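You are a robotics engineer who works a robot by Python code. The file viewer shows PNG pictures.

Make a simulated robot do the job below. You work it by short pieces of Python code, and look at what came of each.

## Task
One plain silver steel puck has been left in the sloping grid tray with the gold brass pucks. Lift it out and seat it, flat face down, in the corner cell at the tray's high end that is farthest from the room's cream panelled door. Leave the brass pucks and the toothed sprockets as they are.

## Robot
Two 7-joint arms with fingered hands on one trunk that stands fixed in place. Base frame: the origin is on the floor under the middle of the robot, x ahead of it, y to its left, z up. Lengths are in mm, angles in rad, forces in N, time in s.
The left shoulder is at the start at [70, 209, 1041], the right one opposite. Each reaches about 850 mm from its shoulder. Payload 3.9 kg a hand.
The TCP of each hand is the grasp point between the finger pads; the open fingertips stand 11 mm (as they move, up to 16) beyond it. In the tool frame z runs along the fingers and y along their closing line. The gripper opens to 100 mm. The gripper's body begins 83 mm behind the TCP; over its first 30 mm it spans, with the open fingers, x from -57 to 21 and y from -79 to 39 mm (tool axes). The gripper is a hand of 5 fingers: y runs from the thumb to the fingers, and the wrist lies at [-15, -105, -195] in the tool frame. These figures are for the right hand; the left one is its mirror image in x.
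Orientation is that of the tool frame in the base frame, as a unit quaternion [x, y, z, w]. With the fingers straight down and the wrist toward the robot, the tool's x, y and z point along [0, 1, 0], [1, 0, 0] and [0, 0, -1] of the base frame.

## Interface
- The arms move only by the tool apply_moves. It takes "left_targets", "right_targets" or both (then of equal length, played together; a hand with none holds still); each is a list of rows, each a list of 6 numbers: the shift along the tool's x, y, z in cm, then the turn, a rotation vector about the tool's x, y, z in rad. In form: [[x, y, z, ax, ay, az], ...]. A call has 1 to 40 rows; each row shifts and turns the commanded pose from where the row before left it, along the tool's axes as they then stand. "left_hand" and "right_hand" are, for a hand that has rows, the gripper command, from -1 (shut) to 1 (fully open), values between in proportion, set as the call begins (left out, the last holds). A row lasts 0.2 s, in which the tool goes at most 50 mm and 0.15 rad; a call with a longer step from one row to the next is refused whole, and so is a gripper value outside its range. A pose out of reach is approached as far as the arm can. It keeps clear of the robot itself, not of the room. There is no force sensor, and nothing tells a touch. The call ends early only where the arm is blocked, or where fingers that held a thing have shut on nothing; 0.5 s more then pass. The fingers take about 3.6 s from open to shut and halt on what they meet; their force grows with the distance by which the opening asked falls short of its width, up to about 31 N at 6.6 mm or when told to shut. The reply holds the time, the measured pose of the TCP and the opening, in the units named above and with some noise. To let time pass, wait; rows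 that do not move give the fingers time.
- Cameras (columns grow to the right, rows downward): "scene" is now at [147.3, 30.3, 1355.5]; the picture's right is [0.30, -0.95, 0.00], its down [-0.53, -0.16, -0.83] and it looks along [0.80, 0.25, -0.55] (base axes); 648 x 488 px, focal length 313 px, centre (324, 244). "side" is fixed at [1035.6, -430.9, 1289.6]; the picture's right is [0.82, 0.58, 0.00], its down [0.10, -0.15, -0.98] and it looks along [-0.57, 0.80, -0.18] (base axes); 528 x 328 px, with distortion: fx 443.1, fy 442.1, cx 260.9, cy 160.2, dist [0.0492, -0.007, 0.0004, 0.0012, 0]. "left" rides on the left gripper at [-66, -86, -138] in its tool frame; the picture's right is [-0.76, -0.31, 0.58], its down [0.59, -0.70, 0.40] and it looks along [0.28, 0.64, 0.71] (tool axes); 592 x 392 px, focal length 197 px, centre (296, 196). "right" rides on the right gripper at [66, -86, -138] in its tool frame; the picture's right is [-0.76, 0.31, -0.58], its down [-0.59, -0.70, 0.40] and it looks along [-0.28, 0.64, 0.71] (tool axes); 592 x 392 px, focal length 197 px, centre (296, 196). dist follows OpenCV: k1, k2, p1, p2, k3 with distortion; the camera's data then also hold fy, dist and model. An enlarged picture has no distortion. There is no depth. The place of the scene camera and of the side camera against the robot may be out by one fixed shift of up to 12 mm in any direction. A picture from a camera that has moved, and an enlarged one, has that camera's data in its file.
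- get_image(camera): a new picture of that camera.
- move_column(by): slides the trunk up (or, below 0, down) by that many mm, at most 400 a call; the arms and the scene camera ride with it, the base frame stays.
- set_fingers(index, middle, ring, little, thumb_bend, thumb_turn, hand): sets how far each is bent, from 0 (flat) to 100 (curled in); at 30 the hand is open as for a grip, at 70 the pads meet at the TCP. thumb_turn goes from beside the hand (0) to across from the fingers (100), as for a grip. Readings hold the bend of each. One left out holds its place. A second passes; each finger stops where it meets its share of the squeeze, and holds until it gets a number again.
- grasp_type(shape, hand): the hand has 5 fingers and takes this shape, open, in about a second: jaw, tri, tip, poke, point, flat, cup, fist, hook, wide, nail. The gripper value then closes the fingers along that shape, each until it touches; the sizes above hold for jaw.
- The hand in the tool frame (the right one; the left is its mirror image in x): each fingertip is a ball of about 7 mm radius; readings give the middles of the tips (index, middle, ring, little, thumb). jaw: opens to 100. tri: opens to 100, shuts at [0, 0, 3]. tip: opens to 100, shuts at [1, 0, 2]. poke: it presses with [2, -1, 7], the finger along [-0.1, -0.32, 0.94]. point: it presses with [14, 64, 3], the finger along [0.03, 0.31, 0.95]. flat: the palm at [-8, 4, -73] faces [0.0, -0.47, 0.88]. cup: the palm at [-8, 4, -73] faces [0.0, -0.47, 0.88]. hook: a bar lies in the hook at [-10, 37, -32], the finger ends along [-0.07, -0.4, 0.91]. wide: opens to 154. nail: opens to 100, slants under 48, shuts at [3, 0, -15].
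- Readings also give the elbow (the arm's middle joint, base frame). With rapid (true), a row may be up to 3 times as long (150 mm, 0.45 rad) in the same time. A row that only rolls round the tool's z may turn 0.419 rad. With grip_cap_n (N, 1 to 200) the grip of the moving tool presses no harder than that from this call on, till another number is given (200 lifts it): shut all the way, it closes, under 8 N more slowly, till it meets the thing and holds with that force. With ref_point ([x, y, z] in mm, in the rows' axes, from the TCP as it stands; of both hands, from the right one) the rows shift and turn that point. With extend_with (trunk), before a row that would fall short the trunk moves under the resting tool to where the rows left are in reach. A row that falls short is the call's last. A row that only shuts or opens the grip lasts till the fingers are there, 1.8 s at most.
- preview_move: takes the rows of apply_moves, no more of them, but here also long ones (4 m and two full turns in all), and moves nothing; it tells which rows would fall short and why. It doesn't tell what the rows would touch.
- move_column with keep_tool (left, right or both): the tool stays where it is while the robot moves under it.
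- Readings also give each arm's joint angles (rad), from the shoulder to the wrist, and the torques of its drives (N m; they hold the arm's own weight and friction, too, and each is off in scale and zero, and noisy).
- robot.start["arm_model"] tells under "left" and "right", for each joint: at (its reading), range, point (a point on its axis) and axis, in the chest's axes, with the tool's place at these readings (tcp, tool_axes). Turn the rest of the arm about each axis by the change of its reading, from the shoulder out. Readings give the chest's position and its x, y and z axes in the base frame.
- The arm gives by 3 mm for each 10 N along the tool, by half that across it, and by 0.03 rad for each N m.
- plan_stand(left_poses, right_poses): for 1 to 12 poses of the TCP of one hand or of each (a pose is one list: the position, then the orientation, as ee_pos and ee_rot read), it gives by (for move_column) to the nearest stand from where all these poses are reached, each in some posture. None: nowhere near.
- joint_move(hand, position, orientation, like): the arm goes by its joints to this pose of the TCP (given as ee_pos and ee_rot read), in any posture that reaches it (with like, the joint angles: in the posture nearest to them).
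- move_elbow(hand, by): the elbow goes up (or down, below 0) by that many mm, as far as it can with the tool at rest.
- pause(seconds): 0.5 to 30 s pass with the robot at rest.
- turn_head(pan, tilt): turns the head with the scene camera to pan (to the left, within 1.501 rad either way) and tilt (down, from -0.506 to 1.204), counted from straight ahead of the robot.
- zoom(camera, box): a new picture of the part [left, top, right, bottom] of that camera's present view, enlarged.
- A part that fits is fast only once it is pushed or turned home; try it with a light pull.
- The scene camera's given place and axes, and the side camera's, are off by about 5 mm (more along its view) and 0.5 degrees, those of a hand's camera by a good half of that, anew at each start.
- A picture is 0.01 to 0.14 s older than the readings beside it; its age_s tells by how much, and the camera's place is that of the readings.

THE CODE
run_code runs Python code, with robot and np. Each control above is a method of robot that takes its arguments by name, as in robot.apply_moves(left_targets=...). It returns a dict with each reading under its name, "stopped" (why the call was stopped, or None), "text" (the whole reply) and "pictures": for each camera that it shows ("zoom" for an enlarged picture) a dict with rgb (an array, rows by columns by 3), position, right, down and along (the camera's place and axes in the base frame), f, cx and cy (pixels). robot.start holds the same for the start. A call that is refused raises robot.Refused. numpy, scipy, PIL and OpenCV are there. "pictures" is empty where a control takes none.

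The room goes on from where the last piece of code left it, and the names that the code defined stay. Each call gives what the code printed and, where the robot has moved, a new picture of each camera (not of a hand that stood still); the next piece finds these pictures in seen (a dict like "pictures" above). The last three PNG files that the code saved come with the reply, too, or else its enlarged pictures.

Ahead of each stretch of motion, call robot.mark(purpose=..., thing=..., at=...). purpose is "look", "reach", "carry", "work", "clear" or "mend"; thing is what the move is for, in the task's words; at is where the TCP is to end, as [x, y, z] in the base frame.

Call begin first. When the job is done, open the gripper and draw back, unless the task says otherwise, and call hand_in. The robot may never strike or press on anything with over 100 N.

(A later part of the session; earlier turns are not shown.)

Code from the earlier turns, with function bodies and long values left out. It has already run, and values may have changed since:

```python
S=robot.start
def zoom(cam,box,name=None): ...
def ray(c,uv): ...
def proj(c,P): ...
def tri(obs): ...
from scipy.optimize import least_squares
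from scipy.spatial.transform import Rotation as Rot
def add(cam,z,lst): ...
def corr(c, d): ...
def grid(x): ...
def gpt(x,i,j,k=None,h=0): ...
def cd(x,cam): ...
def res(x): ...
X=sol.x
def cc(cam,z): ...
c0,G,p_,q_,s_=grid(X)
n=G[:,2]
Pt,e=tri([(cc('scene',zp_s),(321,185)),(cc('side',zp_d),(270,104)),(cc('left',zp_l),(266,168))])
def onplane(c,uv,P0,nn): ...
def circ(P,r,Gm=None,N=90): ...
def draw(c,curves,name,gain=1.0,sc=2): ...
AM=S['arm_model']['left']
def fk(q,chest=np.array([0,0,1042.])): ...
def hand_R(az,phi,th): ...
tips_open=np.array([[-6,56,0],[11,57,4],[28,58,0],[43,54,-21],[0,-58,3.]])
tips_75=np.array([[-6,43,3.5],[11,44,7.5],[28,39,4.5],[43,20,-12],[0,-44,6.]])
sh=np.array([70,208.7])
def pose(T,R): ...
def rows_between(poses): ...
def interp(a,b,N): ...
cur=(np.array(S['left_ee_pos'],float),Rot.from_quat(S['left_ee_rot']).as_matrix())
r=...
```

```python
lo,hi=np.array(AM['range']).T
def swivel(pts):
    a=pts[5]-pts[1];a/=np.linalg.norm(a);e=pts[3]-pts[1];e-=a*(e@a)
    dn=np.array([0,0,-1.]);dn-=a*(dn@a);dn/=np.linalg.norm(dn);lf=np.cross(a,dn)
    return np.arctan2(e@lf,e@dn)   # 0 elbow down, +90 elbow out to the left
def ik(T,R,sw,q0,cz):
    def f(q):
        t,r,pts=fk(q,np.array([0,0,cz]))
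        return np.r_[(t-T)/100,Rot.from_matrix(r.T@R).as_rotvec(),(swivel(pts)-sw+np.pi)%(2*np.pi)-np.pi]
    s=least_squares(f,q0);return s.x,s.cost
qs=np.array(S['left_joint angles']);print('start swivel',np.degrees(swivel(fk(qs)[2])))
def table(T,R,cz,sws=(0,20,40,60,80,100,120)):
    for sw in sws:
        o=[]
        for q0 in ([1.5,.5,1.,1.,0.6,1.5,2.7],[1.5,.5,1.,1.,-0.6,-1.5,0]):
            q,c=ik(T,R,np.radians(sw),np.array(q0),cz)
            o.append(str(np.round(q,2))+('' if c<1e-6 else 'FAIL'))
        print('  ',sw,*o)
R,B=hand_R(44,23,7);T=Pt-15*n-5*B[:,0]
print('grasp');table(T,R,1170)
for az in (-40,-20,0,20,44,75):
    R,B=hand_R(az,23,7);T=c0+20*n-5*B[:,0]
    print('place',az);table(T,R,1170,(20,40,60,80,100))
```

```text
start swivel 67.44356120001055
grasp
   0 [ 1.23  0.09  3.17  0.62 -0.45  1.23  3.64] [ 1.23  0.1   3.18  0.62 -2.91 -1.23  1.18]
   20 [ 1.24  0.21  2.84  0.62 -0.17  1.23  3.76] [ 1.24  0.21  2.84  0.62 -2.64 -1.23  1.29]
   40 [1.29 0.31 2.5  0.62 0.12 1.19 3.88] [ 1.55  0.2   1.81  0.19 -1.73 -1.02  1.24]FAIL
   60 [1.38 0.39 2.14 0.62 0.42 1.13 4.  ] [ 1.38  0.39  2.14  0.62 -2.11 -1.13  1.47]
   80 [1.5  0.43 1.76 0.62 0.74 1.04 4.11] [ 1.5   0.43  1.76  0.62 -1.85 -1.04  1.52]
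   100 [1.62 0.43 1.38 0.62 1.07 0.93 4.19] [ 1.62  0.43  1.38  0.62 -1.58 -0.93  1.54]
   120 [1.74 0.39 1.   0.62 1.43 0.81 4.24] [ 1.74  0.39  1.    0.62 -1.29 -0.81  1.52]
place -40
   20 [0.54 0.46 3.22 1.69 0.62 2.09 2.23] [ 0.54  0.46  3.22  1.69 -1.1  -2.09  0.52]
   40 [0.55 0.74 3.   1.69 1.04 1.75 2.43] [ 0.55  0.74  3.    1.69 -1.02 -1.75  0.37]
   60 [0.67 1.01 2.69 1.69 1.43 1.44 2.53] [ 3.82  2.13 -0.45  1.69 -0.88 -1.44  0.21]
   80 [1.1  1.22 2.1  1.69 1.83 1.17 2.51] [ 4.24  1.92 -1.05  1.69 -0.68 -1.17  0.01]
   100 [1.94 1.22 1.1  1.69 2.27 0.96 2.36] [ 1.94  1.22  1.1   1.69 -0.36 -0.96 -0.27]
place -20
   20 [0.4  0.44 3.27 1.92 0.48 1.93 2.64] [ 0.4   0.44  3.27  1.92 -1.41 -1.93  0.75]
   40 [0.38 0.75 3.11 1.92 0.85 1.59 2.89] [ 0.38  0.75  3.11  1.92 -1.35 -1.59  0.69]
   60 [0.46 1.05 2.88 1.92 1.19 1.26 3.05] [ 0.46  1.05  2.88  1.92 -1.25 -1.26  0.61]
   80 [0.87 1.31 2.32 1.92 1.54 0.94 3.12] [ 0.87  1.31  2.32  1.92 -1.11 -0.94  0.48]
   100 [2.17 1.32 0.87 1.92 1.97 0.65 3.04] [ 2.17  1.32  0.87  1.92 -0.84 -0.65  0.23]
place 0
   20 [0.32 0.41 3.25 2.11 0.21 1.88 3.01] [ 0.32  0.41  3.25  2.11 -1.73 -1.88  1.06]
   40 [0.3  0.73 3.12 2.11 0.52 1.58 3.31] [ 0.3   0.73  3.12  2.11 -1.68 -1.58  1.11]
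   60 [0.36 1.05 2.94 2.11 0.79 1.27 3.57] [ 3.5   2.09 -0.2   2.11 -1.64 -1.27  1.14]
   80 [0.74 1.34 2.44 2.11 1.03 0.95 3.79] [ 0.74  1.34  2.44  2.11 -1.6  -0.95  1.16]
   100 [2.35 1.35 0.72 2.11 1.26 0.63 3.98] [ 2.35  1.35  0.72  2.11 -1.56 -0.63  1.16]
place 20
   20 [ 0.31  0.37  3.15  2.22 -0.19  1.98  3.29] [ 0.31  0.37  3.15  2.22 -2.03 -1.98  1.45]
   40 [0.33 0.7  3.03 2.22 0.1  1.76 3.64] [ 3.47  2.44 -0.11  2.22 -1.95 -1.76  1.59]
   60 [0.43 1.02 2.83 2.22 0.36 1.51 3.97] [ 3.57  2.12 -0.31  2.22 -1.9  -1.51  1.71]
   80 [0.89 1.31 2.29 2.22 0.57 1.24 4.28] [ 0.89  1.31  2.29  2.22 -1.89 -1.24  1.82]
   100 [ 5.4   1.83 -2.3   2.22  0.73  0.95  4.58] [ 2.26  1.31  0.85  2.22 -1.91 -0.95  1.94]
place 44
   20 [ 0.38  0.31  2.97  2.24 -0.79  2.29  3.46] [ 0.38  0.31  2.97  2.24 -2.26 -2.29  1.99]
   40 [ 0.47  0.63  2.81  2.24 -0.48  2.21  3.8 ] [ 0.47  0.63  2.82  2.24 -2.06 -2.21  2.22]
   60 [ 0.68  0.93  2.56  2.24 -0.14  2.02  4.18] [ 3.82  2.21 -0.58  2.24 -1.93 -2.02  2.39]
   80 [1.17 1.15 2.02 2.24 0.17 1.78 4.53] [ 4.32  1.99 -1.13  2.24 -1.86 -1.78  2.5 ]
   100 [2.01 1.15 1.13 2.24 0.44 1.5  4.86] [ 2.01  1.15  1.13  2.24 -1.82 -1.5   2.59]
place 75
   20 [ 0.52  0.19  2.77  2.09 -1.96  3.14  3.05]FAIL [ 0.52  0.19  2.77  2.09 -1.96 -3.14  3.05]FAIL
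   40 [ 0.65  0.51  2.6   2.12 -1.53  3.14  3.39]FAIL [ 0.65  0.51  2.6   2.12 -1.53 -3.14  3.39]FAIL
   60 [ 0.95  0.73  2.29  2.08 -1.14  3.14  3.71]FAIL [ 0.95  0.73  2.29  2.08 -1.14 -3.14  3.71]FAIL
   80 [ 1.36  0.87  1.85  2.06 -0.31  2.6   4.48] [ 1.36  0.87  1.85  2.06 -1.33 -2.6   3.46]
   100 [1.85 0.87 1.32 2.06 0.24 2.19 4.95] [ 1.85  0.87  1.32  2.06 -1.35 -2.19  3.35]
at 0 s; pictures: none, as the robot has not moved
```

```python
Rg,Bg=hand_R(43,22,7);Tg=Pt-14*n-5*Bg[:,0]
Tpre=Tg+100*n+np.array([-35,-5,0])
print(Tg,Tpre,np.linalg.norm(Tpre+Rg@np.array([15,-105,-195])-[70,208.7,1177]),np.linalg.norm(Tg+Rg@np.array([15,-105,-195])-[70,208.7,1177]))
for sw in (70,85,100):
    qp,c=ik(Tpre,Rg,np.radians(sw),np.array([1.5,0.43,1.76,0.62,-1.85,-1.04,1.52]),1177)
    print(sw,qp,c)
    for s in np.linspace(0,1,11):
        t,r,pts=fk(qs+(qp-qs)*s,np.array([0,0,1177.]))
        a=fk(qs,np.array([0,0,1177.]))[0];d=(Tpre-a)/np.linalg.norm(Tpre-a)
        print('  ',t.round(0),r[:,2].round(2),'dev',np.linalg.norm(np.cross(t-a,d)).round(0),'elbow',pts[3].round(0))
```

```text
[ 831.047  272.647 1002.594] [ 797.377  279.767 1101.848] 589.2917765326144 615.2417660505146
70 [ 1.543  0.573  1.965  0.899 -1.848 -1.357  1.603] 9.44912509219956e-28
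   [ 427.  405. 1379.] [-0.  0. -1.] dev 0.0 elbow [ 129.  461. 1307.]
   [ 488.  489. 1428.] [ 0.14  0.51 -0.85] dev 114.0 elbow [ 149.  452. 1313.]
   [ 525.  536. 1509.] [ 0.16  0.89 -0.43] dev 207.0 elbow [ 172.  442. 1315.]
   [ 552.  531. 1595.] [0.1  0.99 0.13] dev 273.0 elbow [ 196.  432. 1313.]
   [ 583.  473. 1658.] [0.05 0.76 0.65] dev 321.0 elbow [ 220.  420. 1306.]
   [ 627.  381. 1672.] [0.08 0.28 0.96] dev 356.0 elbow [ 243.  409. 1295.]
   [ 684.  283. 1626.] [ 0.21 -0.27  0.94] dev 366.0 elbow [ 266.  396. 1279.]
   [ 745.  211. 1522.] [ 0.38 -0.69  0.61] dev 338.0 elbow [ 286.  383. 1260.]
   [ 795.  185. 1381.] [ 0.52 -0.85  0.07] dev 260.0 elbow [ 303.  370. 1237.]
   [ 815.  212. 1230.] [ 0.51 -0.7  -0.49] dev 140.0 elbow [ 317.  356. 1210.]
   [ 797.  280. 1102.] [ 0.33 -0.31 -0.89] dev 0.0 elbow [ 327.  342. 1181.]
85 [ 1.685  0.602  1.654  0.899 -1.674 -1.246  1.626] 1.1542898323257714e-27
   [ 427.  405. 1379.] [-0.  0. -1.] dev 0.0 elbow [ 129.  461. 1307.]
   [ 487.  489. 1420.] [ 0.12  0.5  -0.86] dev 111.0 elbow [ 148.  452. 1313.]
   [ 526.  541. 1492.] [ 0.13  0.88 -0.46] dev 201.0 elbow [ 169.  443. 1315.]
   [ 557.  542. 1573.] [0.08 0.99 0.08] dev 266.0 elbow [ 191.  433. 1314.]
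   [ 593.  490. 1634.] [0.06 0.79 0.61] dev 313.0 elbow [ 213.  423. 1310.]
   [ 641.  401. 1650.] [0.12 0.34 0.93] dev 346.0 elbow [ 235.  412. 1301.]
   [ 699.  304. 1607.] [ 0.27 -0.21  0.94] dev 354.0 elbow [ 256.  400. 1289.]
   [ 757.  227. 1506.] [ 0.43 -0.65  0.62] dev 324.0 elbow [ 276.  388. 1274.]
   [ 800.  196. 1367.] [ 0.54 -0.84  0.08] dev 247.0 elbow [ 294.  375. 1255.]
   [ 815.  216. 1222.] [ 0.51 -0.7  -0.49] dev 131.0 elbow [ 310.  361. 1233.]
   [ 797.  280. 1102.] [ 0.33 -0.31 -0.89] dev 0.0 elbow [ 322.  348. 1208.]
100 [ 1.832  0.593  1.339  0.899 -1.495 -1.126  1.628] 9.817174936607874e-19
   [ 427.  405. 1379.] [-0.  0. -1.] dev 0.0 elbow [ 129.  461. 1307.]
   [ 487.  488. 1413.] [ 0.1   0.48 -0.87] dev 108.0 elbow [ 147.  452. 1314.]
   [ 527.  542. 1477.] [ 0.1   0.86 -0.49] dev 195.0 elbow [ 166.  443. 1317.]
   [ 562.  547. 1552.] [0.07 1.   0.04] dev 259.0 elbow [ 187.  433. 1318.]
   [ 602.  502. 1611.] [0.07 0.82 0.57] dev 306.0 elbow [ 208.  423. 1316.]
   [ 654.  417. 1629.] [0.16 0.38 0.91] dev 337.0 elbow [ 229.  411. 1310.]
   [ 713.  320. 1589.] [ 0.32 -0.16  0.93] dev 344.0 elbow [ 250.  399. 1301.]
   [ 768.  241. 1492.] [ 0.48 -0.61  0.63] dev 313.0 elbow [ 269.  387. 1289.]
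   [ 806.  204. 1357.] [ 0.57 -0.82  0.09] dev 237.0 elbow [ 288.  374. 1274.]
   [ 816.  220. 1215.] [ 0.52 -0.7  -0.49] dev 125.0 elbow [ 304.  360. 1256.]
   [ 797.  280. 1102.] [ 0.33 -0.31 -0.89] dev 0.0 elbow [ 318.  346. 1236.]
at 0 s; pictures: none, as the robot has not moved
```

```python
for phi,th in [(-20,12),(-25,10),(-30,7),(-30,8),(-33,6),(-36,4),(-36,5),(-40,2)]:
    best=None
    for az in range(-60,10):
        R,B=hand_R(az,phi,th)
        xs=(tips_75@R.T)@B[:,0];xc=(xs[4]+(xs[0]+xs[1])/2)/2
        T=Pt-15*n-xc*B[:,0]
        w=T+R@np.array([15,-105,-195]);d=np.linalg.norm(w[:2]-sh)
        if best is None or d<best[0]: best=(d,az,R,B,T,w,xs-xc)
    d,az,R,B,T,w,xs=best
    print(az,phi,th,'wrist',w.round(0),'dist',d.round(1))
    print('   h open',(20+(tips_open@R.T)@n).round(1),' h grip',(20+(tips_75@R.T)@n).round(1),' x',xs.round(1))
R,B=hand_R(-32,-34,6);T=Pt-15*n-4.5*B[:,0]
print('grasp');table(T,R,1170,(20,40,60,80,100))
for az in (-60,-45,-32):
    R,B=hand_R(az,-34,6);T=c0+20*n-5*B[:,0]
    print('place',az);table(T,R,1170,(20,40,60,80,100))
```

```text
-15 -20 12 wrist [ 678.  279. 1167.] dist 612.4
   h open [29.6 31.9 41.4 64.9  5.2]  h grip [23.7 25.9 33.3 49.6  5.3]  x [-7.6  9.8 24.7 33.2 -1.1]
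-22 -25 10 wrist [ 677.  279. 1166.] dist 611.5
   h open [27.2 30.9 41.7 66.   7.3]  h grip [21.8 25.5 34.4 52.1  7. ]  x [-7.5  9.6 23.7 30.3 -1. ]
-29 -30 7 wrist [ 677.  279. 1166.] dist 611.1
   h open [23.8 29.  41.  66.  10.4]  h grip [19.3 24.4 34.8 54.1  9.5]  x [-7.4  9.3 22.5 27.3 -1. ]
-28 -30 8 wrist [ 675.  278. 1164.] dist 608.7
   h open [24.8 29.9 41.9 66.8  9.4]  h grip [20.  25.1 35.4 54.4  8.7]  x [-7.4  9.3 22.5 27.3 -1. ]
-32 -33 6 wrist [ 674.  277. 1164.] dist 608.1
   h open [22.6 28.6 41.2 66.5 11.4]  h grip [18.3 24.3 35.5 55.4 10.4]  x [-7.3  9.1 21.8 25.3 -0.9]
-36 -36 4 wrist [ 673.  277. 1163.] dist 606.7
   h open [20.4 27.2 40.5 65.9 13.5]  h grip [16.7 23.5 35.5 56.3 12.1]  x [-7.2  8.9 20.9 23.3 -0.9]
-36 -36 5 wrist [ 671.  278. 1161.] dist 604.7
   h open [21.4 28.2 41.5 66.8 12.5]  h grip [17.4 24.2 36.2 56.6 11.3]  x [-7.2  8.9 20.9 23.3 -0.9]
-41 -40 2 wrist [ 669.  278. 1160.] dist 602.6
   h open [18.1 26.  40.  65.6 15.7]  h grip [15.  22.9 35.9 57.5 13.9]  x [-7.   8.6 19.7 20.6 -0.8]
grasp
   20 [1.18 0.23 2.86 0.72 0.11 1.11 2.17] [ 1.18  0.23  2.86  0.72 -2.43 -1.11 -0.37]
   40 [1.24 0.35 2.52 0.72 0.39 1.04 2.31] [ 1.24  0.35  2.52  0.72 -2.19 -1.04 -0.27]
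   60 [1.35 0.44 2.15 0.72 0.68 0.95 2.45] [ 1.35  0.44  2.15  0.72 -1.96 -0.95 -0.19]
   80 [1.48 0.49 1.77 0.72 0.99 0.83 2.56] [ 1.48  0.49  1.77  0.72 -1.72 -0.83 -0.15]
   100 [1.63 0.49 1.38 0.72 1.32 0.7  2.64] [ 1.63  0.49  1.37  0.72 -1.46 -0.7  -0.14]
place -60
   20 [0.28 0.38 3.21 2.22 0.21 1.81 1.8 ] [ 0.28  0.38  3.21  2.22 -1.8  -1.81 -0.21]
   40 [0.27 0.71 3.09 2.22 0.49 1.52 2.11] [ 0.27  0.71  3.09  2.22 -1.76 -1.52 -0.14]
   60 [0.34 1.04 2.93 2.22 0.73 1.21 2.39] [ 0.34  1.04  2.93  2.22 -1.75 -1.21 -0.08]
   80 [0.74 1.34 2.44 2.22 0.92 0.9  2.65] [ 0.74  1.34  2.44  2.22 -1.75 -0.9  -0.02]
   100 [2.38 1.35 0.71 2.22 1.05 0.58 2.93] [ 2.38  1.35  0.71  2.22 -1.79 -0.58  0.08]
place -45
   20 [ 0.3   0.35  3.09  2.28 -0.13  1.88  2.02] [ 0.3   0.35  3.1   2.27 -2.07 -1.88  0.08]
   40 [0.34 0.68 2.97 2.28 0.13 1.67 2.37] [ 0.34  0.68  2.97  2.27 -2.   -1.67  0.23]
   60 [0.48 1.01 2.77 2.28 0.36 1.42 2.7 ] [ 3.62  2.14 -0.37  2.27 -1.97 -1.42  0.37]
   80 [0.96 1.28 2.22 2.28 0.53 1.16 3.01] [ 0.96  1.28  2.22  2.27 -1.98 -1.16  0.51]
   100 [2.2  1.28 0.92 2.28 0.65 0.89 3.34] [ 2.2   1.28  0.92  2.27 -2.03 -0.89  0.67]
place -32
   20 [ 0.35  0.32  2.98  2.27 -0.45  2.    2.15] [ 0.35  0.32  2.98  2.27 -2.26 -2.    0.34]
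   40 [ 0.44  0.64  2.84  2.27 -0.18  1.87  2.5 ] [ 0.44  0.64  2.84  2.27 -2.13 -1.87  0.55]
   60 [0.63 0.95 2.6  2.27 0.07 1.68 2.85] [ 0.63  0.95  2.6   2.27 -2.05 -1.68  0.72]
   80 [1.14 1.18 2.05 2.27 0.29 1.46 3.18] [ 1.14  1.18  2.05  2.27 -2.01 -1.45  0.87]
   100 [2.04 1.18 1.1  2.27 0.47 1.21 3.5 ] [ 2.04  1.18  1.1   2.27 -2.01 -1.2   1.02]
at 0 s; pictures: none, as the robot has not moved
```

```python
print('start, trunk up');table(cur[0],cur[1],1152,(50,67,80))
Rg,Bg=hand_R(-33,-32,5.5)
xs=(tips_75@Rg.T)@Bg[:,0];xc=(xs[4]+(xs[0]+xs[1])/2)/2
ys=(tips_75@Rg.T)@Bg[:,1];print(xc,ys)
Tg=Pt-14*n-xc*Bg[:,0]
print(Tg,np.linalg.norm(Tg+Rg@np.array([15,-105,-195])-[70,208.7,1152]))
print(' h open',(21+(tips_open@Rg.T)@n).round(1),' h grip',(21+(tips_75@Rg.T)@n).round(1))
print('cam h',21+(Rg@np.array([-66,-86,-138]))@n, Tg+Rg@np.array([-66,-86,-138]))
table(Tg,Rg,1152,(60,80))
for az in (-80,-70,-60,-50):
    R,B=hand_R(az,-32,5.5);T=c0+21*n-xc*B[:,0]+G@np.array([6,-6,0])
    print('place',az,'cam',T+R@np.array([-66,-86,-138]));table(T,R,1152,(60,70,80,90))
```

```text
start, trunk up
   50 [1.36 1.32 2.75 1.87 0.07 2.79 2.51] [ 1.36  1.32  2.75  1.87 -0.62 -2.78  1.82]
   67 [2.73 1.45 1.24 1.87 0.67 2.3  2.94] [ 2.73  1.45  1.24  1.87 -0.79 -2.3   1.48]
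   80 [3.49 1.31 0.37 1.87 0.98 2.03 3.1 ] [ 3.49  1.31  0.37  1.87 -0.8  -2.03  1.31]
4.107095889536462 [ 43.391  43.848  37.764  16.749 -43.31 ]
[ 825.424  272.868 1002.642] 611.3329659631491
 h open [23.2 28.9 41.3 66.6 12.9]  h grip [19.  24.7 35.7 55.7 11.7]
cam h 94.43546172398428 [ 677.932  224.503 1084.512]
   60 [1.41 0.42 2.14 0.65 0.77 0.99 2.36] [ 1.41  0.42  2.14  0.65 -1.85 -0.99 -0.26]
   80 [1.53 0.47 1.76 0.65 1.1  0.87 2.44] [ 1.53  0.47  1.76  0.65 -1.59 -0.87 -0.24]
place -80 cam [ 399.301  279.535 1081.634]
   60 [0.41 1.08 2.96 2.03 1.25 1.25 1.81] [ 0.41  1.08  2.96  2.03 -1.2  -1.25 -0.64]
   70 [0.51 1.23 2.8  2.03 1.41 1.08 1.85] [ 0.51  1.23  2.8   2.03 -1.14 -1.08 -0.71]
   80 [0.8  1.37 2.44 2.03 1.6  0.92 1.86] [ 3.94  1.78 -0.71  2.03 -1.06 -0.92 -0.8 ]
   90 [1.68 1.43 1.49 2.03 1.8  0.77 1.83] [ 1.68  1.43  1.49  2.03 -0.94 -0.77 -0.91]
place -70 cam [ 389.61   252.925 1085.013]
   60 [0.39 1.07 2.97 2.12 1.04 1.23 2.09] [ 3.53  2.07 -0.17  2.12 -1.42 -1.23 -0.38]
   70 [0.48 1.23 2.82 2.12 1.18 1.06 2.17] [ 0.48  1.23  2.82  2.12 -1.39 -1.06 -0.41]
   80 [0.77 1.37 2.47 2.12 1.33 0.89 2.23] [ 0.77  1.37  2.47  2.12 -1.34 -0.89 -0.45]
   90 [1.71 1.44 1.48 2.12 1.49 0.73 2.26] [ 1.71  1.44  1.48  2.12 -1.28 -0.73 -0.5 ]
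place -60 cam [ 384.755  225.095 1088.476]
   60 [0.41 1.06 2.93 2.19 0.81 1.28 2.35] [ 3.55  2.08 -0.21  2.19 -1.62 -1.28 -0.09]
   70 [0.52 1.22 2.77 2.19 0.93 1.11 2.46] [ 0.52  1.22  2.77  2.19 -1.61 -1.11 -0.08]
   80 [0.83 1.36 2.42 2.19 1.04 0.95 2.57] [ 3.97  1.78 -0.72  2.19 -1.6  -0.95 -0.07]
   90 [1.71 1.43 1.49 2.19 1.15 0.78 2.67] [ 1.71  1.43  1.49  2.19 -1.58 -0.78 -0.07]
place -50 cam [ 384.853  196.912 1091.916]
   60 [0.48 1.04 2.85 2.23 0.57 1.39 2.56] [ 3.62  2.1  -0.29  2.23 -1.79 -1.38  0.21]
   70 [0.62 1.19 2.67 2.23 0.68 1.23 2.7 ] [ 0.62  1.19  2.67  2.23 -1.78 -1.23  0.24]
   80 [0.95 1.32 2.3  2.23 0.78 1.08 2.84] [ 4.09  1.82 -0.84  2.23 -1.78 -1.08  0.28]
   90 [1.69 1.38 1.52 2.23 0.86 0.93 2.98] [ 1.69  1.38  1.52  2.23 -1.79 -0.93  0.32]
at 0 s; pictures: none, as the robot has not moved
```

```python
robot.mark(purpose='reach',thing='silver steel puck',at=[float(a) for a in Tg])
r=robot.move_column(by=100)
r=robot.grasp_type(shape='tri',hand='left');print(r['text'])
last=r
def lp(r): return (np.array(r['left_ee_pos'],float),Rot.from_quat(r['left_ee_rot']).as_matrix())
```

```text
t: 2.7
left_ee_pos: [428.0, 404.5, 1342.9]
left_ee_rot: [0.585, 0.811, 0.0, 0.0]
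left_width: 99.7
left_shape: tri
left_bend: [31.0, 30.0, 90.0, 90.0, 29.0, 98.0]
left_fingertips: [[-8.1, 54.7, -0.4], [9.4, 56.4, 4.3], [23.3, -14.7, -34.8], [35.8, -13.3, -40.1], [0.2, -59.0, 2.6]]
left_joint angles: [2.772, 1.155, 1.312, 1.478, 0.611, 2.485, 2.693]
left_joint torques: [9.39, -10.43, 6.06, -1.76, -0.48, -0.52, 0.04]
left_elbow: [129.9, 461.2, 1272.6]
right_ee_pos: [366.1, -0.4, 1344.1]
right_ee_rot: [0.585, 0.811, 0.0, 0.0]
right_width: 99.9
right_shape: jaw
right_bend: [30.0, 30.0, 30.0, 30.0, 30.0, 98.0]
right_fingertips: [[6.8, 55.1, 0.5], [-10.9, 57.3, 4.4], [-27.9, 57.8, -0.4], [-42.7, 53.2, -21.2], [-0.4, -58.0, 2.4]]
right_joint angles: [2.667, 0.539, 1.581, 1.62, 1.424, 1.986, -2.911]
right_joint torques: [8.79, 0.36, 4.38, -5.76, -0.62, -0.65, 0.03]
right_elbow: [190.0, -331.5, 1374.3]
trunk travel left (down, up): [-783.0, 57.0]
chest position: [-0.3, -1.0, 1140.0]
chest axes: [[1.0, 0.0, 0.0001], [0.0, 1.0, 0.0], [-0.0001, 0.0, 1.0]]
head pan, tilt: [0.302, 0.583]
at 3 s; pictures: scene, right, left, side
```

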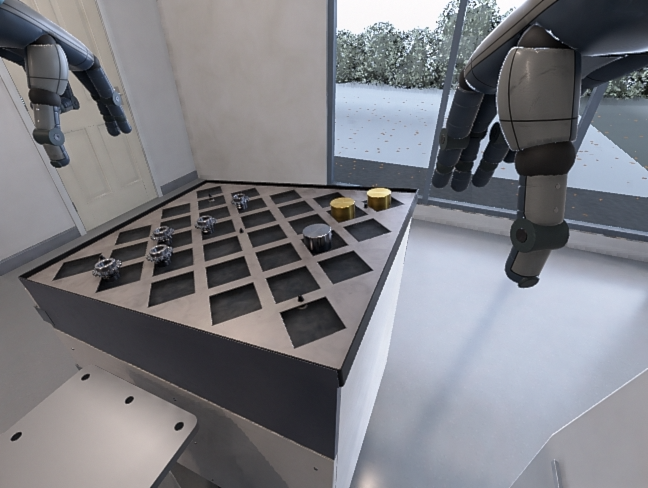

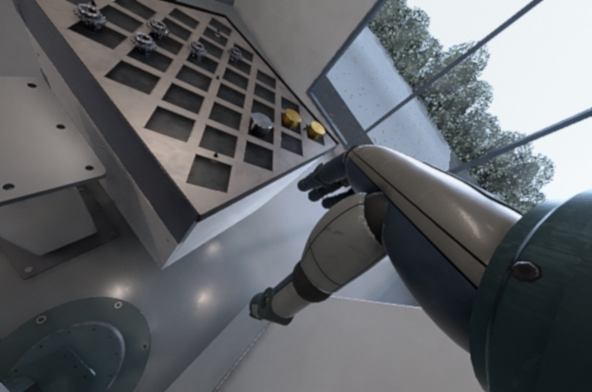

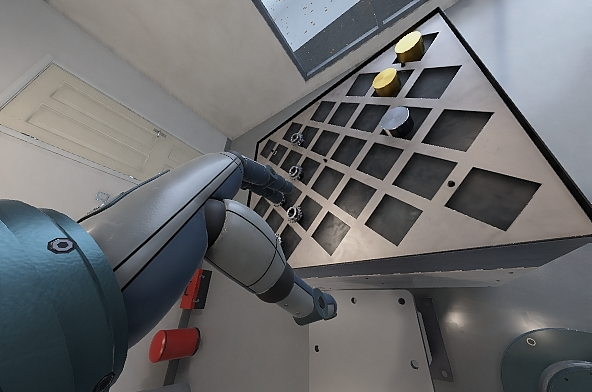

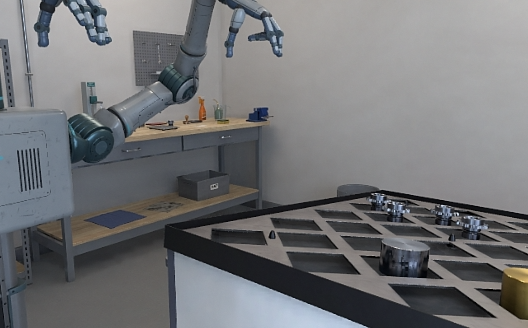

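```python
seen1=dict(seen)
zs1b=zoom('scene',[230,190,420,370]);zl1b=zoom('left',[340,40,560,240])
xc=3.3
Tg=Pt-14*n-xc*Bg[:,0]
Tpre=Tg+52*n+np.array([-6,0,0])
def bez(P,s):
    P=[np.array(p,float) for p in P]
    while len(P)>1: P=[a+(b-a)*s for a,b in zip(P[:-1],P[1:])]
    return P[0]
def path(P,R0,R1,N,rot=lambda s:s):
    rv=Rot.from_matrix(R0.T@R1).as_rotvec()
    ss=np.linspace(0,1,N+1);ss=0.35*ss+0.65*(3*ss**2-2*ss**3)
    return [(bez(P,s),R0@Rot.from_rotvec(rv*rot(s)).as_matrix()) for s in ss]
cur=lp(last)
ps=path([cur[0],[760,295,1180],Tpre],cur[1],Rg,18,rot=lambda s:1-(1-s)**1.5)
rows=rows_between(ps);a=np.array(rows)
print(np.linalg.norm(a[:,:3],axis=1),np.linalg.norm(a[:,3:],axis=1))
print([float(np.linalg.norm(t+r@np.array([15,-105,-195])-[70,208.7,1140]).round(0)) for t,r in ps[1:]])
print(robot.preview_move(left_targets=rows+rows_between(interp(ps[-1],(Tg,Rg),3)))['text'])
```

```text
[1.929 2.687 3.285 3.723 4.005 4.141 4.144 4.034 3.83  3.554 3.227 2.868
 2.496 2.124 1.76  1.406 1.062 0.719] [0.036 0.051 0.063 0.072 0.078 0.081 0.082 0.081 0.078 0.072 0.065 0.057
 0.047 0.038 0.028 0.019 0.011 0.004]
[502.0, 501.0, 501.0, 503.0, 507.0, 513.0, 522.0, 533.0, 545.0, 557.0, 568.0, 579.0, 588.0, 596.0, 602.0, 607.0, 610.0, 612.0]
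every row is in reach
left fingertips at the last pose, as now bent (base frame): [[868.0, 239.0, 1008.0], [878.0, 253.0, 1012.0], [811.0, 291.0, 1042.0], [815.0, 297.0, 1052.0], [778.0, 306.0, 992.0]]
at 3 s; pictures: scene, side, 074_zoom.png, 075_zoom.png
```

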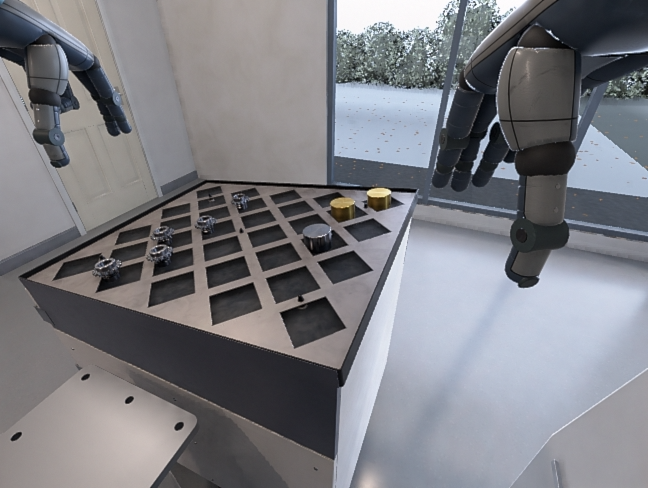

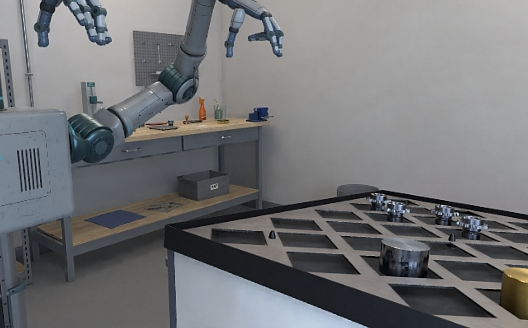

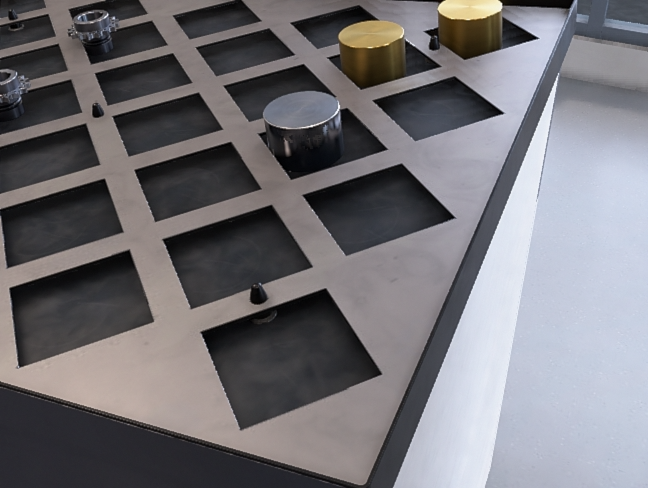

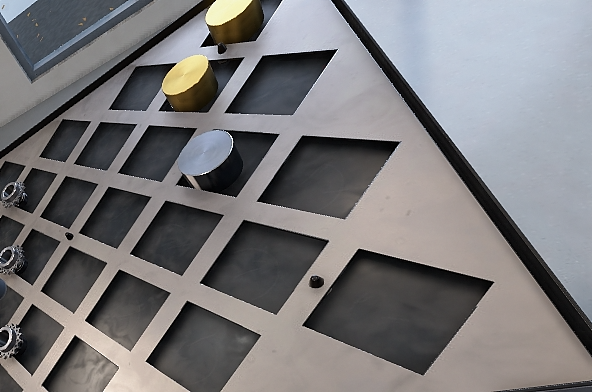

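```python
robot.mark(purpose='reach',thing='silver steel puck',at=[float(a) for a in Tg])
last=robot.apply_moves(left_targets=rows,left_hand=1);print(last['text']);cmd=ps[-1]
print(cmd[0],lp(last)[0]-cmd[0],Rot.from_matrix(lp(last)[1]@cmd[1].T).as_rotvec())
```

```text
t: 6.8
left_ee_pos: [820.3, 280.6, 1054.0]
left_ee_rot: [0.841, 0.489, 0.227, -0.043]
left_width: 99.7
left_shape: tri
left_bend: [31.0, 30.0, 94.0, 95.0, 29.0, 98.0]
left_fingertips: [[-8.1, 54.7, -0.4], [9.4, 56.4, 4.3], [23.8, -15.9, -41.0], [34.2, -16.1, -47.7], [0.2, -59.0, 2.6]]
left_joint angles: [1.656, 0.478, 1.693, 0.644, 1.157, 0.97, 2.4]
left_joint torques: [26.41, -0.46, 5.88, 0.72, -0.13, -0.63, 0.14]
left_elbow: [339.3, 315.0, 1170.5]
right_ee_pos: [366.3, -0.3, 1344.1]
right_ee_rot: [0.585, 0.811, 0.0, 0.0]
right_width: 99.9
right_shape: jaw
right_bend: [30.0, 30.0, 30.0, 30.0, 30.0, 98.0]
right_fingertips: [[6.8, 55.1, 0.5], [-10.9, 57.3, 4.4], [-27.9, 57.8, -0.4], [-42.7, 53.2, -21.2], [-0.4, -58.0, 2.4]]
right_joint angles: [2.665, 0.539, 1.581, 1.621, 1.424, 1.986, -2.911]
right_joint torques: [8.72, 0.64, 4.56, -5.73, -0.62, -0.66, 0.02]
right_elbow: [190.2, -330.1, 1375.2]
left joints allow a turn about the tool's z of: [0.0, -0.175]
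trunk travel left (down, up): [-783.0, 57.0]
chest position: [-0.1, -1.0, 1140.4]
chest axes: [[1.0, 0.0, -0.0001], [0.0, 1.0, 0.0], [0.0001, 0.0, 1.0]]
head pan, tilt: [0.302, 0.583]
[ 820.553  279.843 1054.166] [-0.253  0.757 -0.166] [-0.004  0.002  0.007]
at 7 s; pictures: scene, left, side
```

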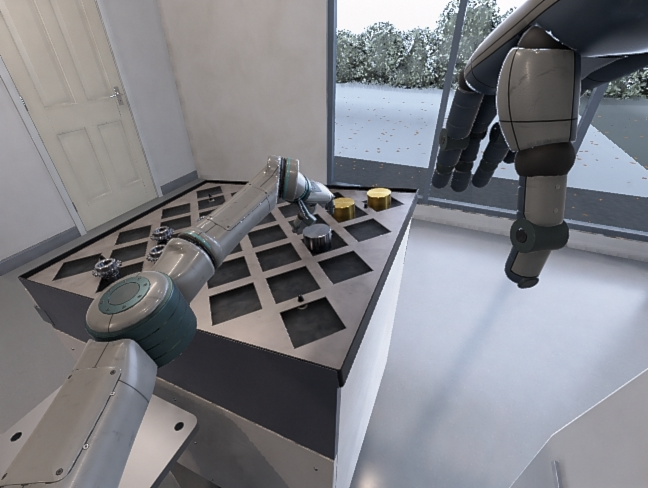

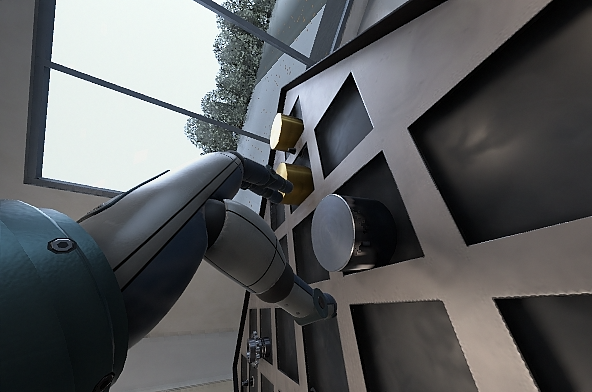

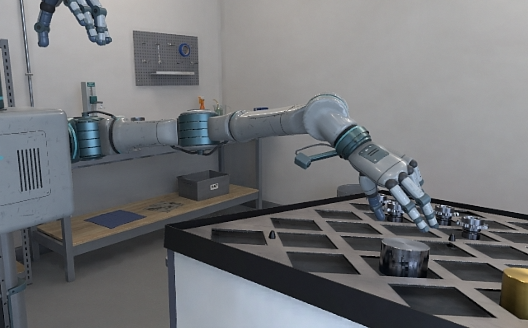

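```python
l2=seen['left']
zl2b=zoom('left',[255,110,525,330]);zd2b=zoom('side',[340,190,480,290]);zs2b=zoom('scene',[270,180,378,261])
def cell(i,j,x=None,N=20):
    x=X if x is None else x
    P=[gpt(x,i,j,k) for k in 'BLTRB'];return np.vstack([np.linspace(a,b,N) for a,b in zip(P[:-1],P[1:])])
def tipsW(r):
    T,R=lp(r);return T+np.array(r['left_fingertips'])@R.T
def balls(c,Ps,rad=7):
    o=[]
    for P in Ps:
        d=P-c['position'];d/=np.linalg.norm(d);a=np.cross(d,[0,0,1]);a/=np.linalg.norm(a);b=np.cross(d,a)
        o.append(circ(P,rad,np.stack([a,b],1),24))
    return np.vstack(o)
pre=last
for cam,z,nm in [('left',zl2b,'o1'),('side',zd2b,'o2'),('scene',zs2b,'o3')]:
    c=cc(cam,z)
    draw(c,[circ(Pt,37.5),np.vstack([cell(2,1),cell(1,1),cell(2,0),cell(2,2),cell(1,0)]),balls(c,tipsW(last)[[0,1,4]])],nm,gain=1.6)
```

```text
at 7 s; pictures: o1.png, o2.png, o3.png
```

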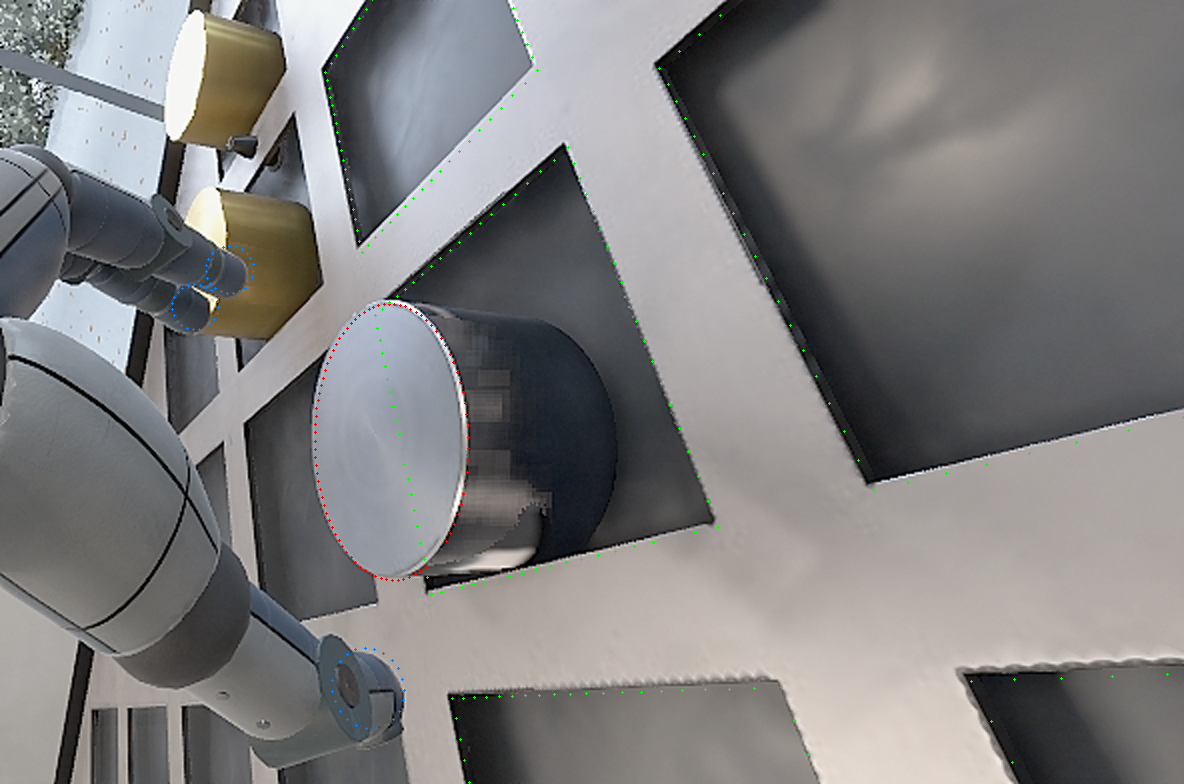

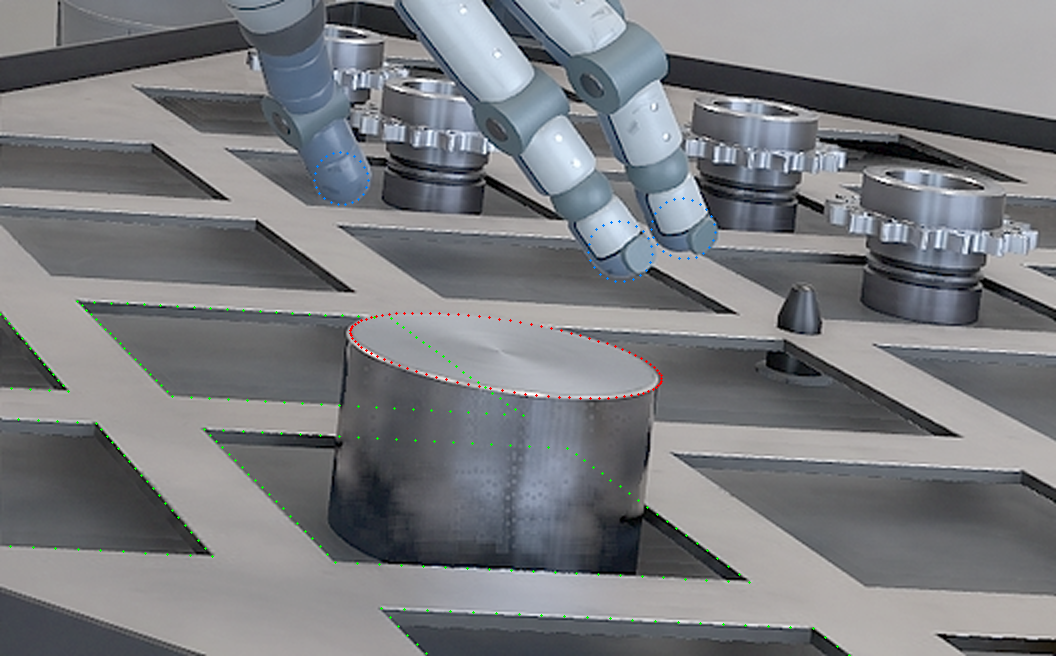

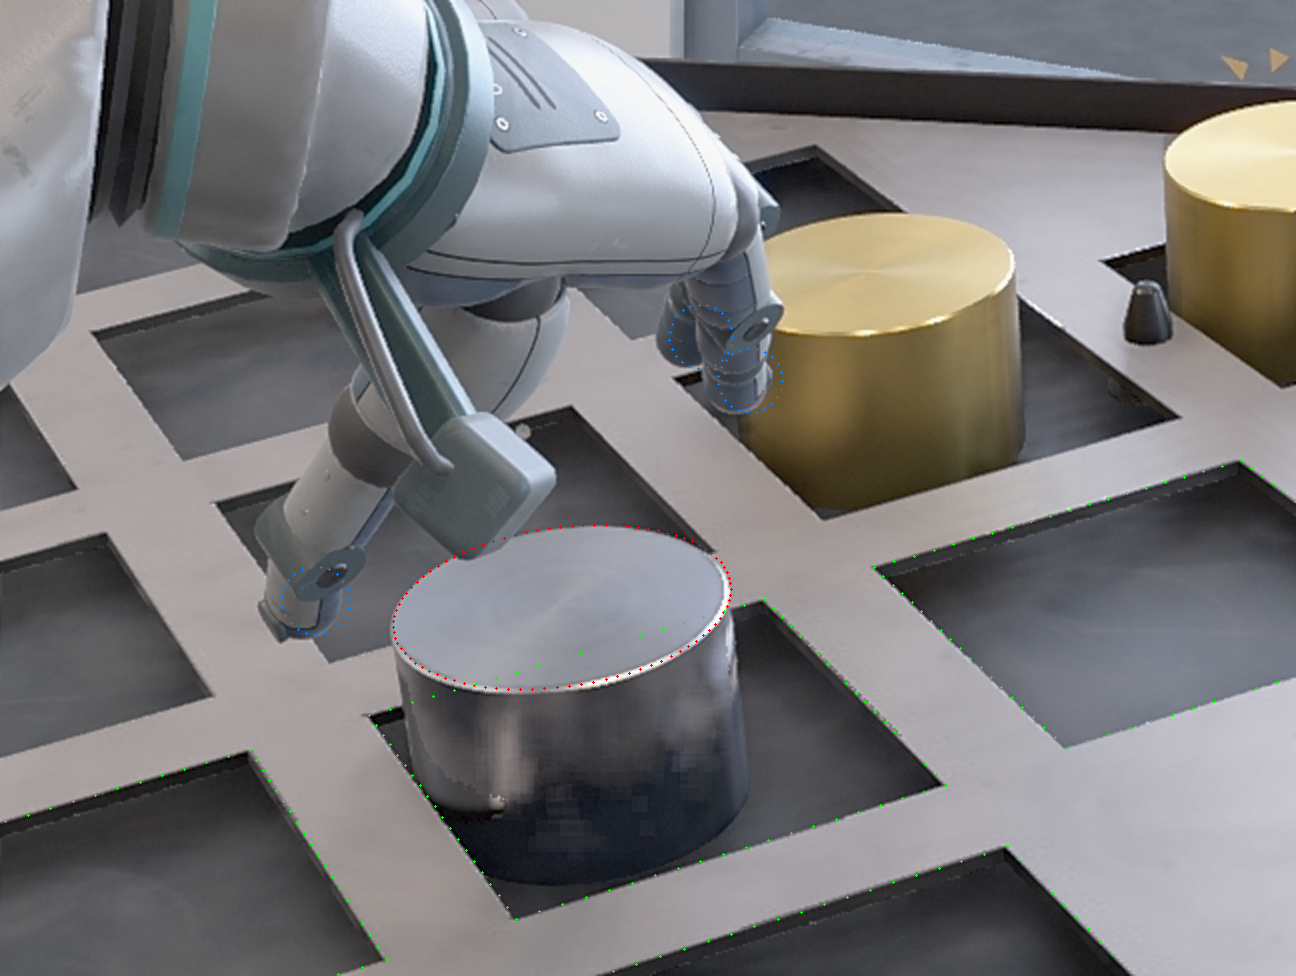

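```python
off=np.array([0.5,-1.5,0])
Tg=Pt-15*n-xc*Bg[:,0]+0.5*Bg[:,1]+off
robot.mark(purpose='reach',thing='silver steel puck',at=[float(a) for a in Tg])
cur=lp(last)
ps=path([cur[0],Tg+28*n,Tg],cur[1],Rg,6)
last=robot.apply_moves(left_targets=rows_between(ps));cmd=ps[-1]
def rep(r):
    T,R=lp(r)
    print('t',r['t'],'stopped',r['stopped'],'T',T,'err',T-cmd[0],Rot.from_matrix(R@cmd[1].T).as_rotvec(),'w',r['left_width'])
    print(' tips',r['left_fingertips'],r['left_bend'],'\n q',r['left_joint angles'],'tq',r['left_joint torques'],'chest',r['chest position'])
    print(' tip heights',(tipsW(r)-c0)@n)
rep(last);down=last
if last['stopped'] is None and np.linalg.norm(lp(last)[0]-Tg)<3:
    last=robot.apply_moves(left_targets=[[0]*6],left_hand=-1);rep(last);grip=last
    print((tipsW(last)-Pt-off)@Bg)
zl3=zoom('left',[230,130,420,330],'zl3');zd3=zoom('side',[340,205,470,290],'zd3')
```

```text
t 8.3 stopped None T [ 827.1  272.2 1001.2] err [ 0.332  0.55  -0.389] [ 0.006 -0.003 -0.002] w 99.7
 tips [[-8.1, 54.7, -0.4], [9.4, 56.4, 4.3], [23.8, -15.9, -41.0], [34.2, -16.1, -47.7], [0.2, -59.0, 2.6]] [31.0, 30.0, 94.0, 95.0, 29.0, 98.0] 
 q [1.569, 0.464, 1.693, 0.648, 1.152, 0.866, 2.447] tq [25.91, -0.81, 6.63, 0.62, -0.09, -0.75, 0.1] chest [-0.1, -1.0, 1140.4]
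 tip heights [20.62  26.165 65.047 76.206 11.714]
t 10.2 stopped None T [ 826.3  271.2 1003.2] err [-0.468 -0.45   1.611] [ 0.011 -0.    -0.   ] w 64.5
 tips [[-10.0, 40.0, 3.6], [9.1, 40.9, 3.4], [23.1, -17.8, -47.3], [31.8, -17.3, -55.6], [-0.2, -43.3, 3.3]] [44.0, 43.0, 97.0, 100.0, 44.0, 99.0] 
 q [1.574, 0.457, 1.688, 0.639, 1.15, 0.873, 2.445] tq [25.51, 1.05, 5.2, -0.84, -0.58, -0.45, 0.03] chest [1.7, -0.2, 1140.5]
 tip heights [16.478 26.964 71.738 83.413 14.478]
[[-10.639  41.025  18.24 ]
 [  5.352  40.997   7.754]
 [-10.065 -22.009 -37.02 ]
 [ -7.198 -22.56  -48.695]
 [ -2.452 -42.425  20.24 ]]
at 10 s; pictures: scene, left, side, zl3.png, zd3.png
```

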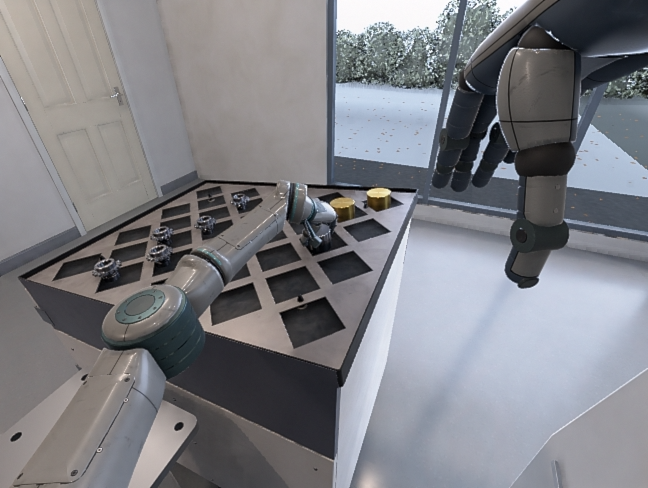

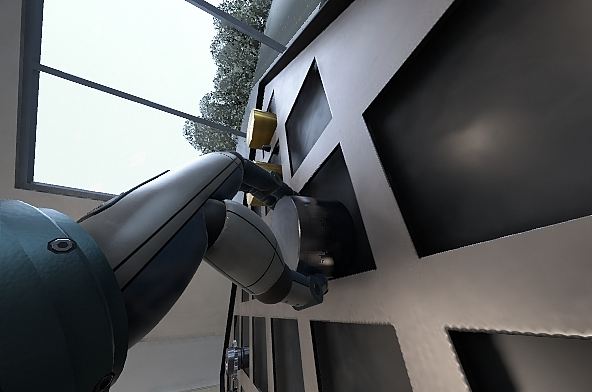

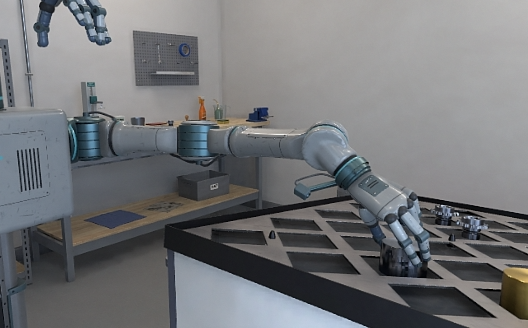

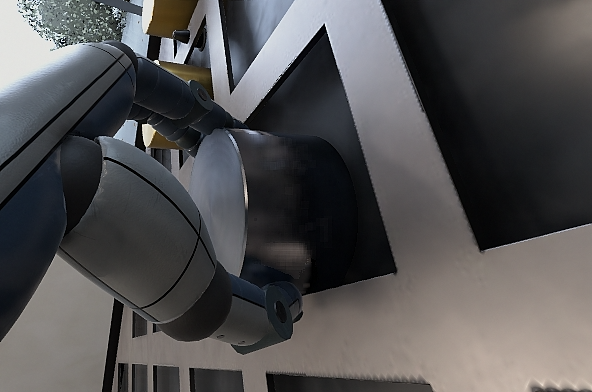

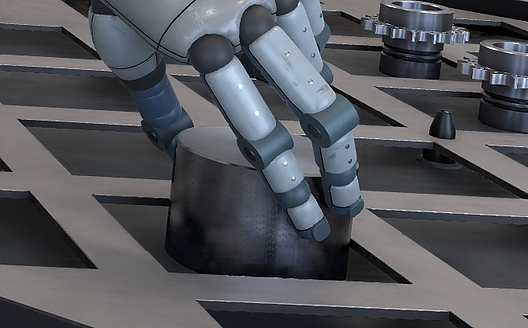

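```python
Rp,Bp=hand_R(-65,-32,5.5)
Ptarget=gpt(X,0,0)+G@np.array([5,-5,35])
robot.mark(purpose='carry',thing='silver steel puck',at=[float(a) for a in Ptarget-15*n])
Tl=Tg+np.array([-6,-3,54])
ps=path([Tg,Tg+np.array([0,-4,27]),Tl],Rg,Rg,7)
last=robot.apply_moves(left_targets=rows_between(ps));cmd=ps[-1];rep(last);lift=last
zl4=zoom('left',[230,130,420,330],'zl4');zd4=zoom('side',[340,190,470,275],'zd4');zs4=zoom('scene',[270,180,378,261],'zs4')
```

```text
t 11.9 stopped stopped in row 7 (left hand): the held thing left the tool; the commanded pose is now the measured one T [ 822.2  267.5 1054.2] err [ 1.432 -1.15  -1.389] [ 0.001 -0.003 -0.008] w 21.8
 tips [[-7.8, 12.5, 2.8], [9.2, 10.3, -0.9], [22.7, -19.0, -46.7], [31.8, -17.3, -55.6], [-2.2, -4.2, -2.5]] [67.0, 70.0, 98.0, 100.0, 78.0, 100.0] 
 q [1.66, 0.473, 1.682, 0.667, 1.154, 0.967, 2.416] tq [25.79, -0.48, 6.52, 0.39, 0.0, -0.57, 0.01] chest [1.7, 0.9, 1140.7]
 tip heights [ 66.101  78.003 120.899 133.382  71.907]
at 12 s; pictures: scene, left, side, zl4.png, zd4.png, zs4.png
```

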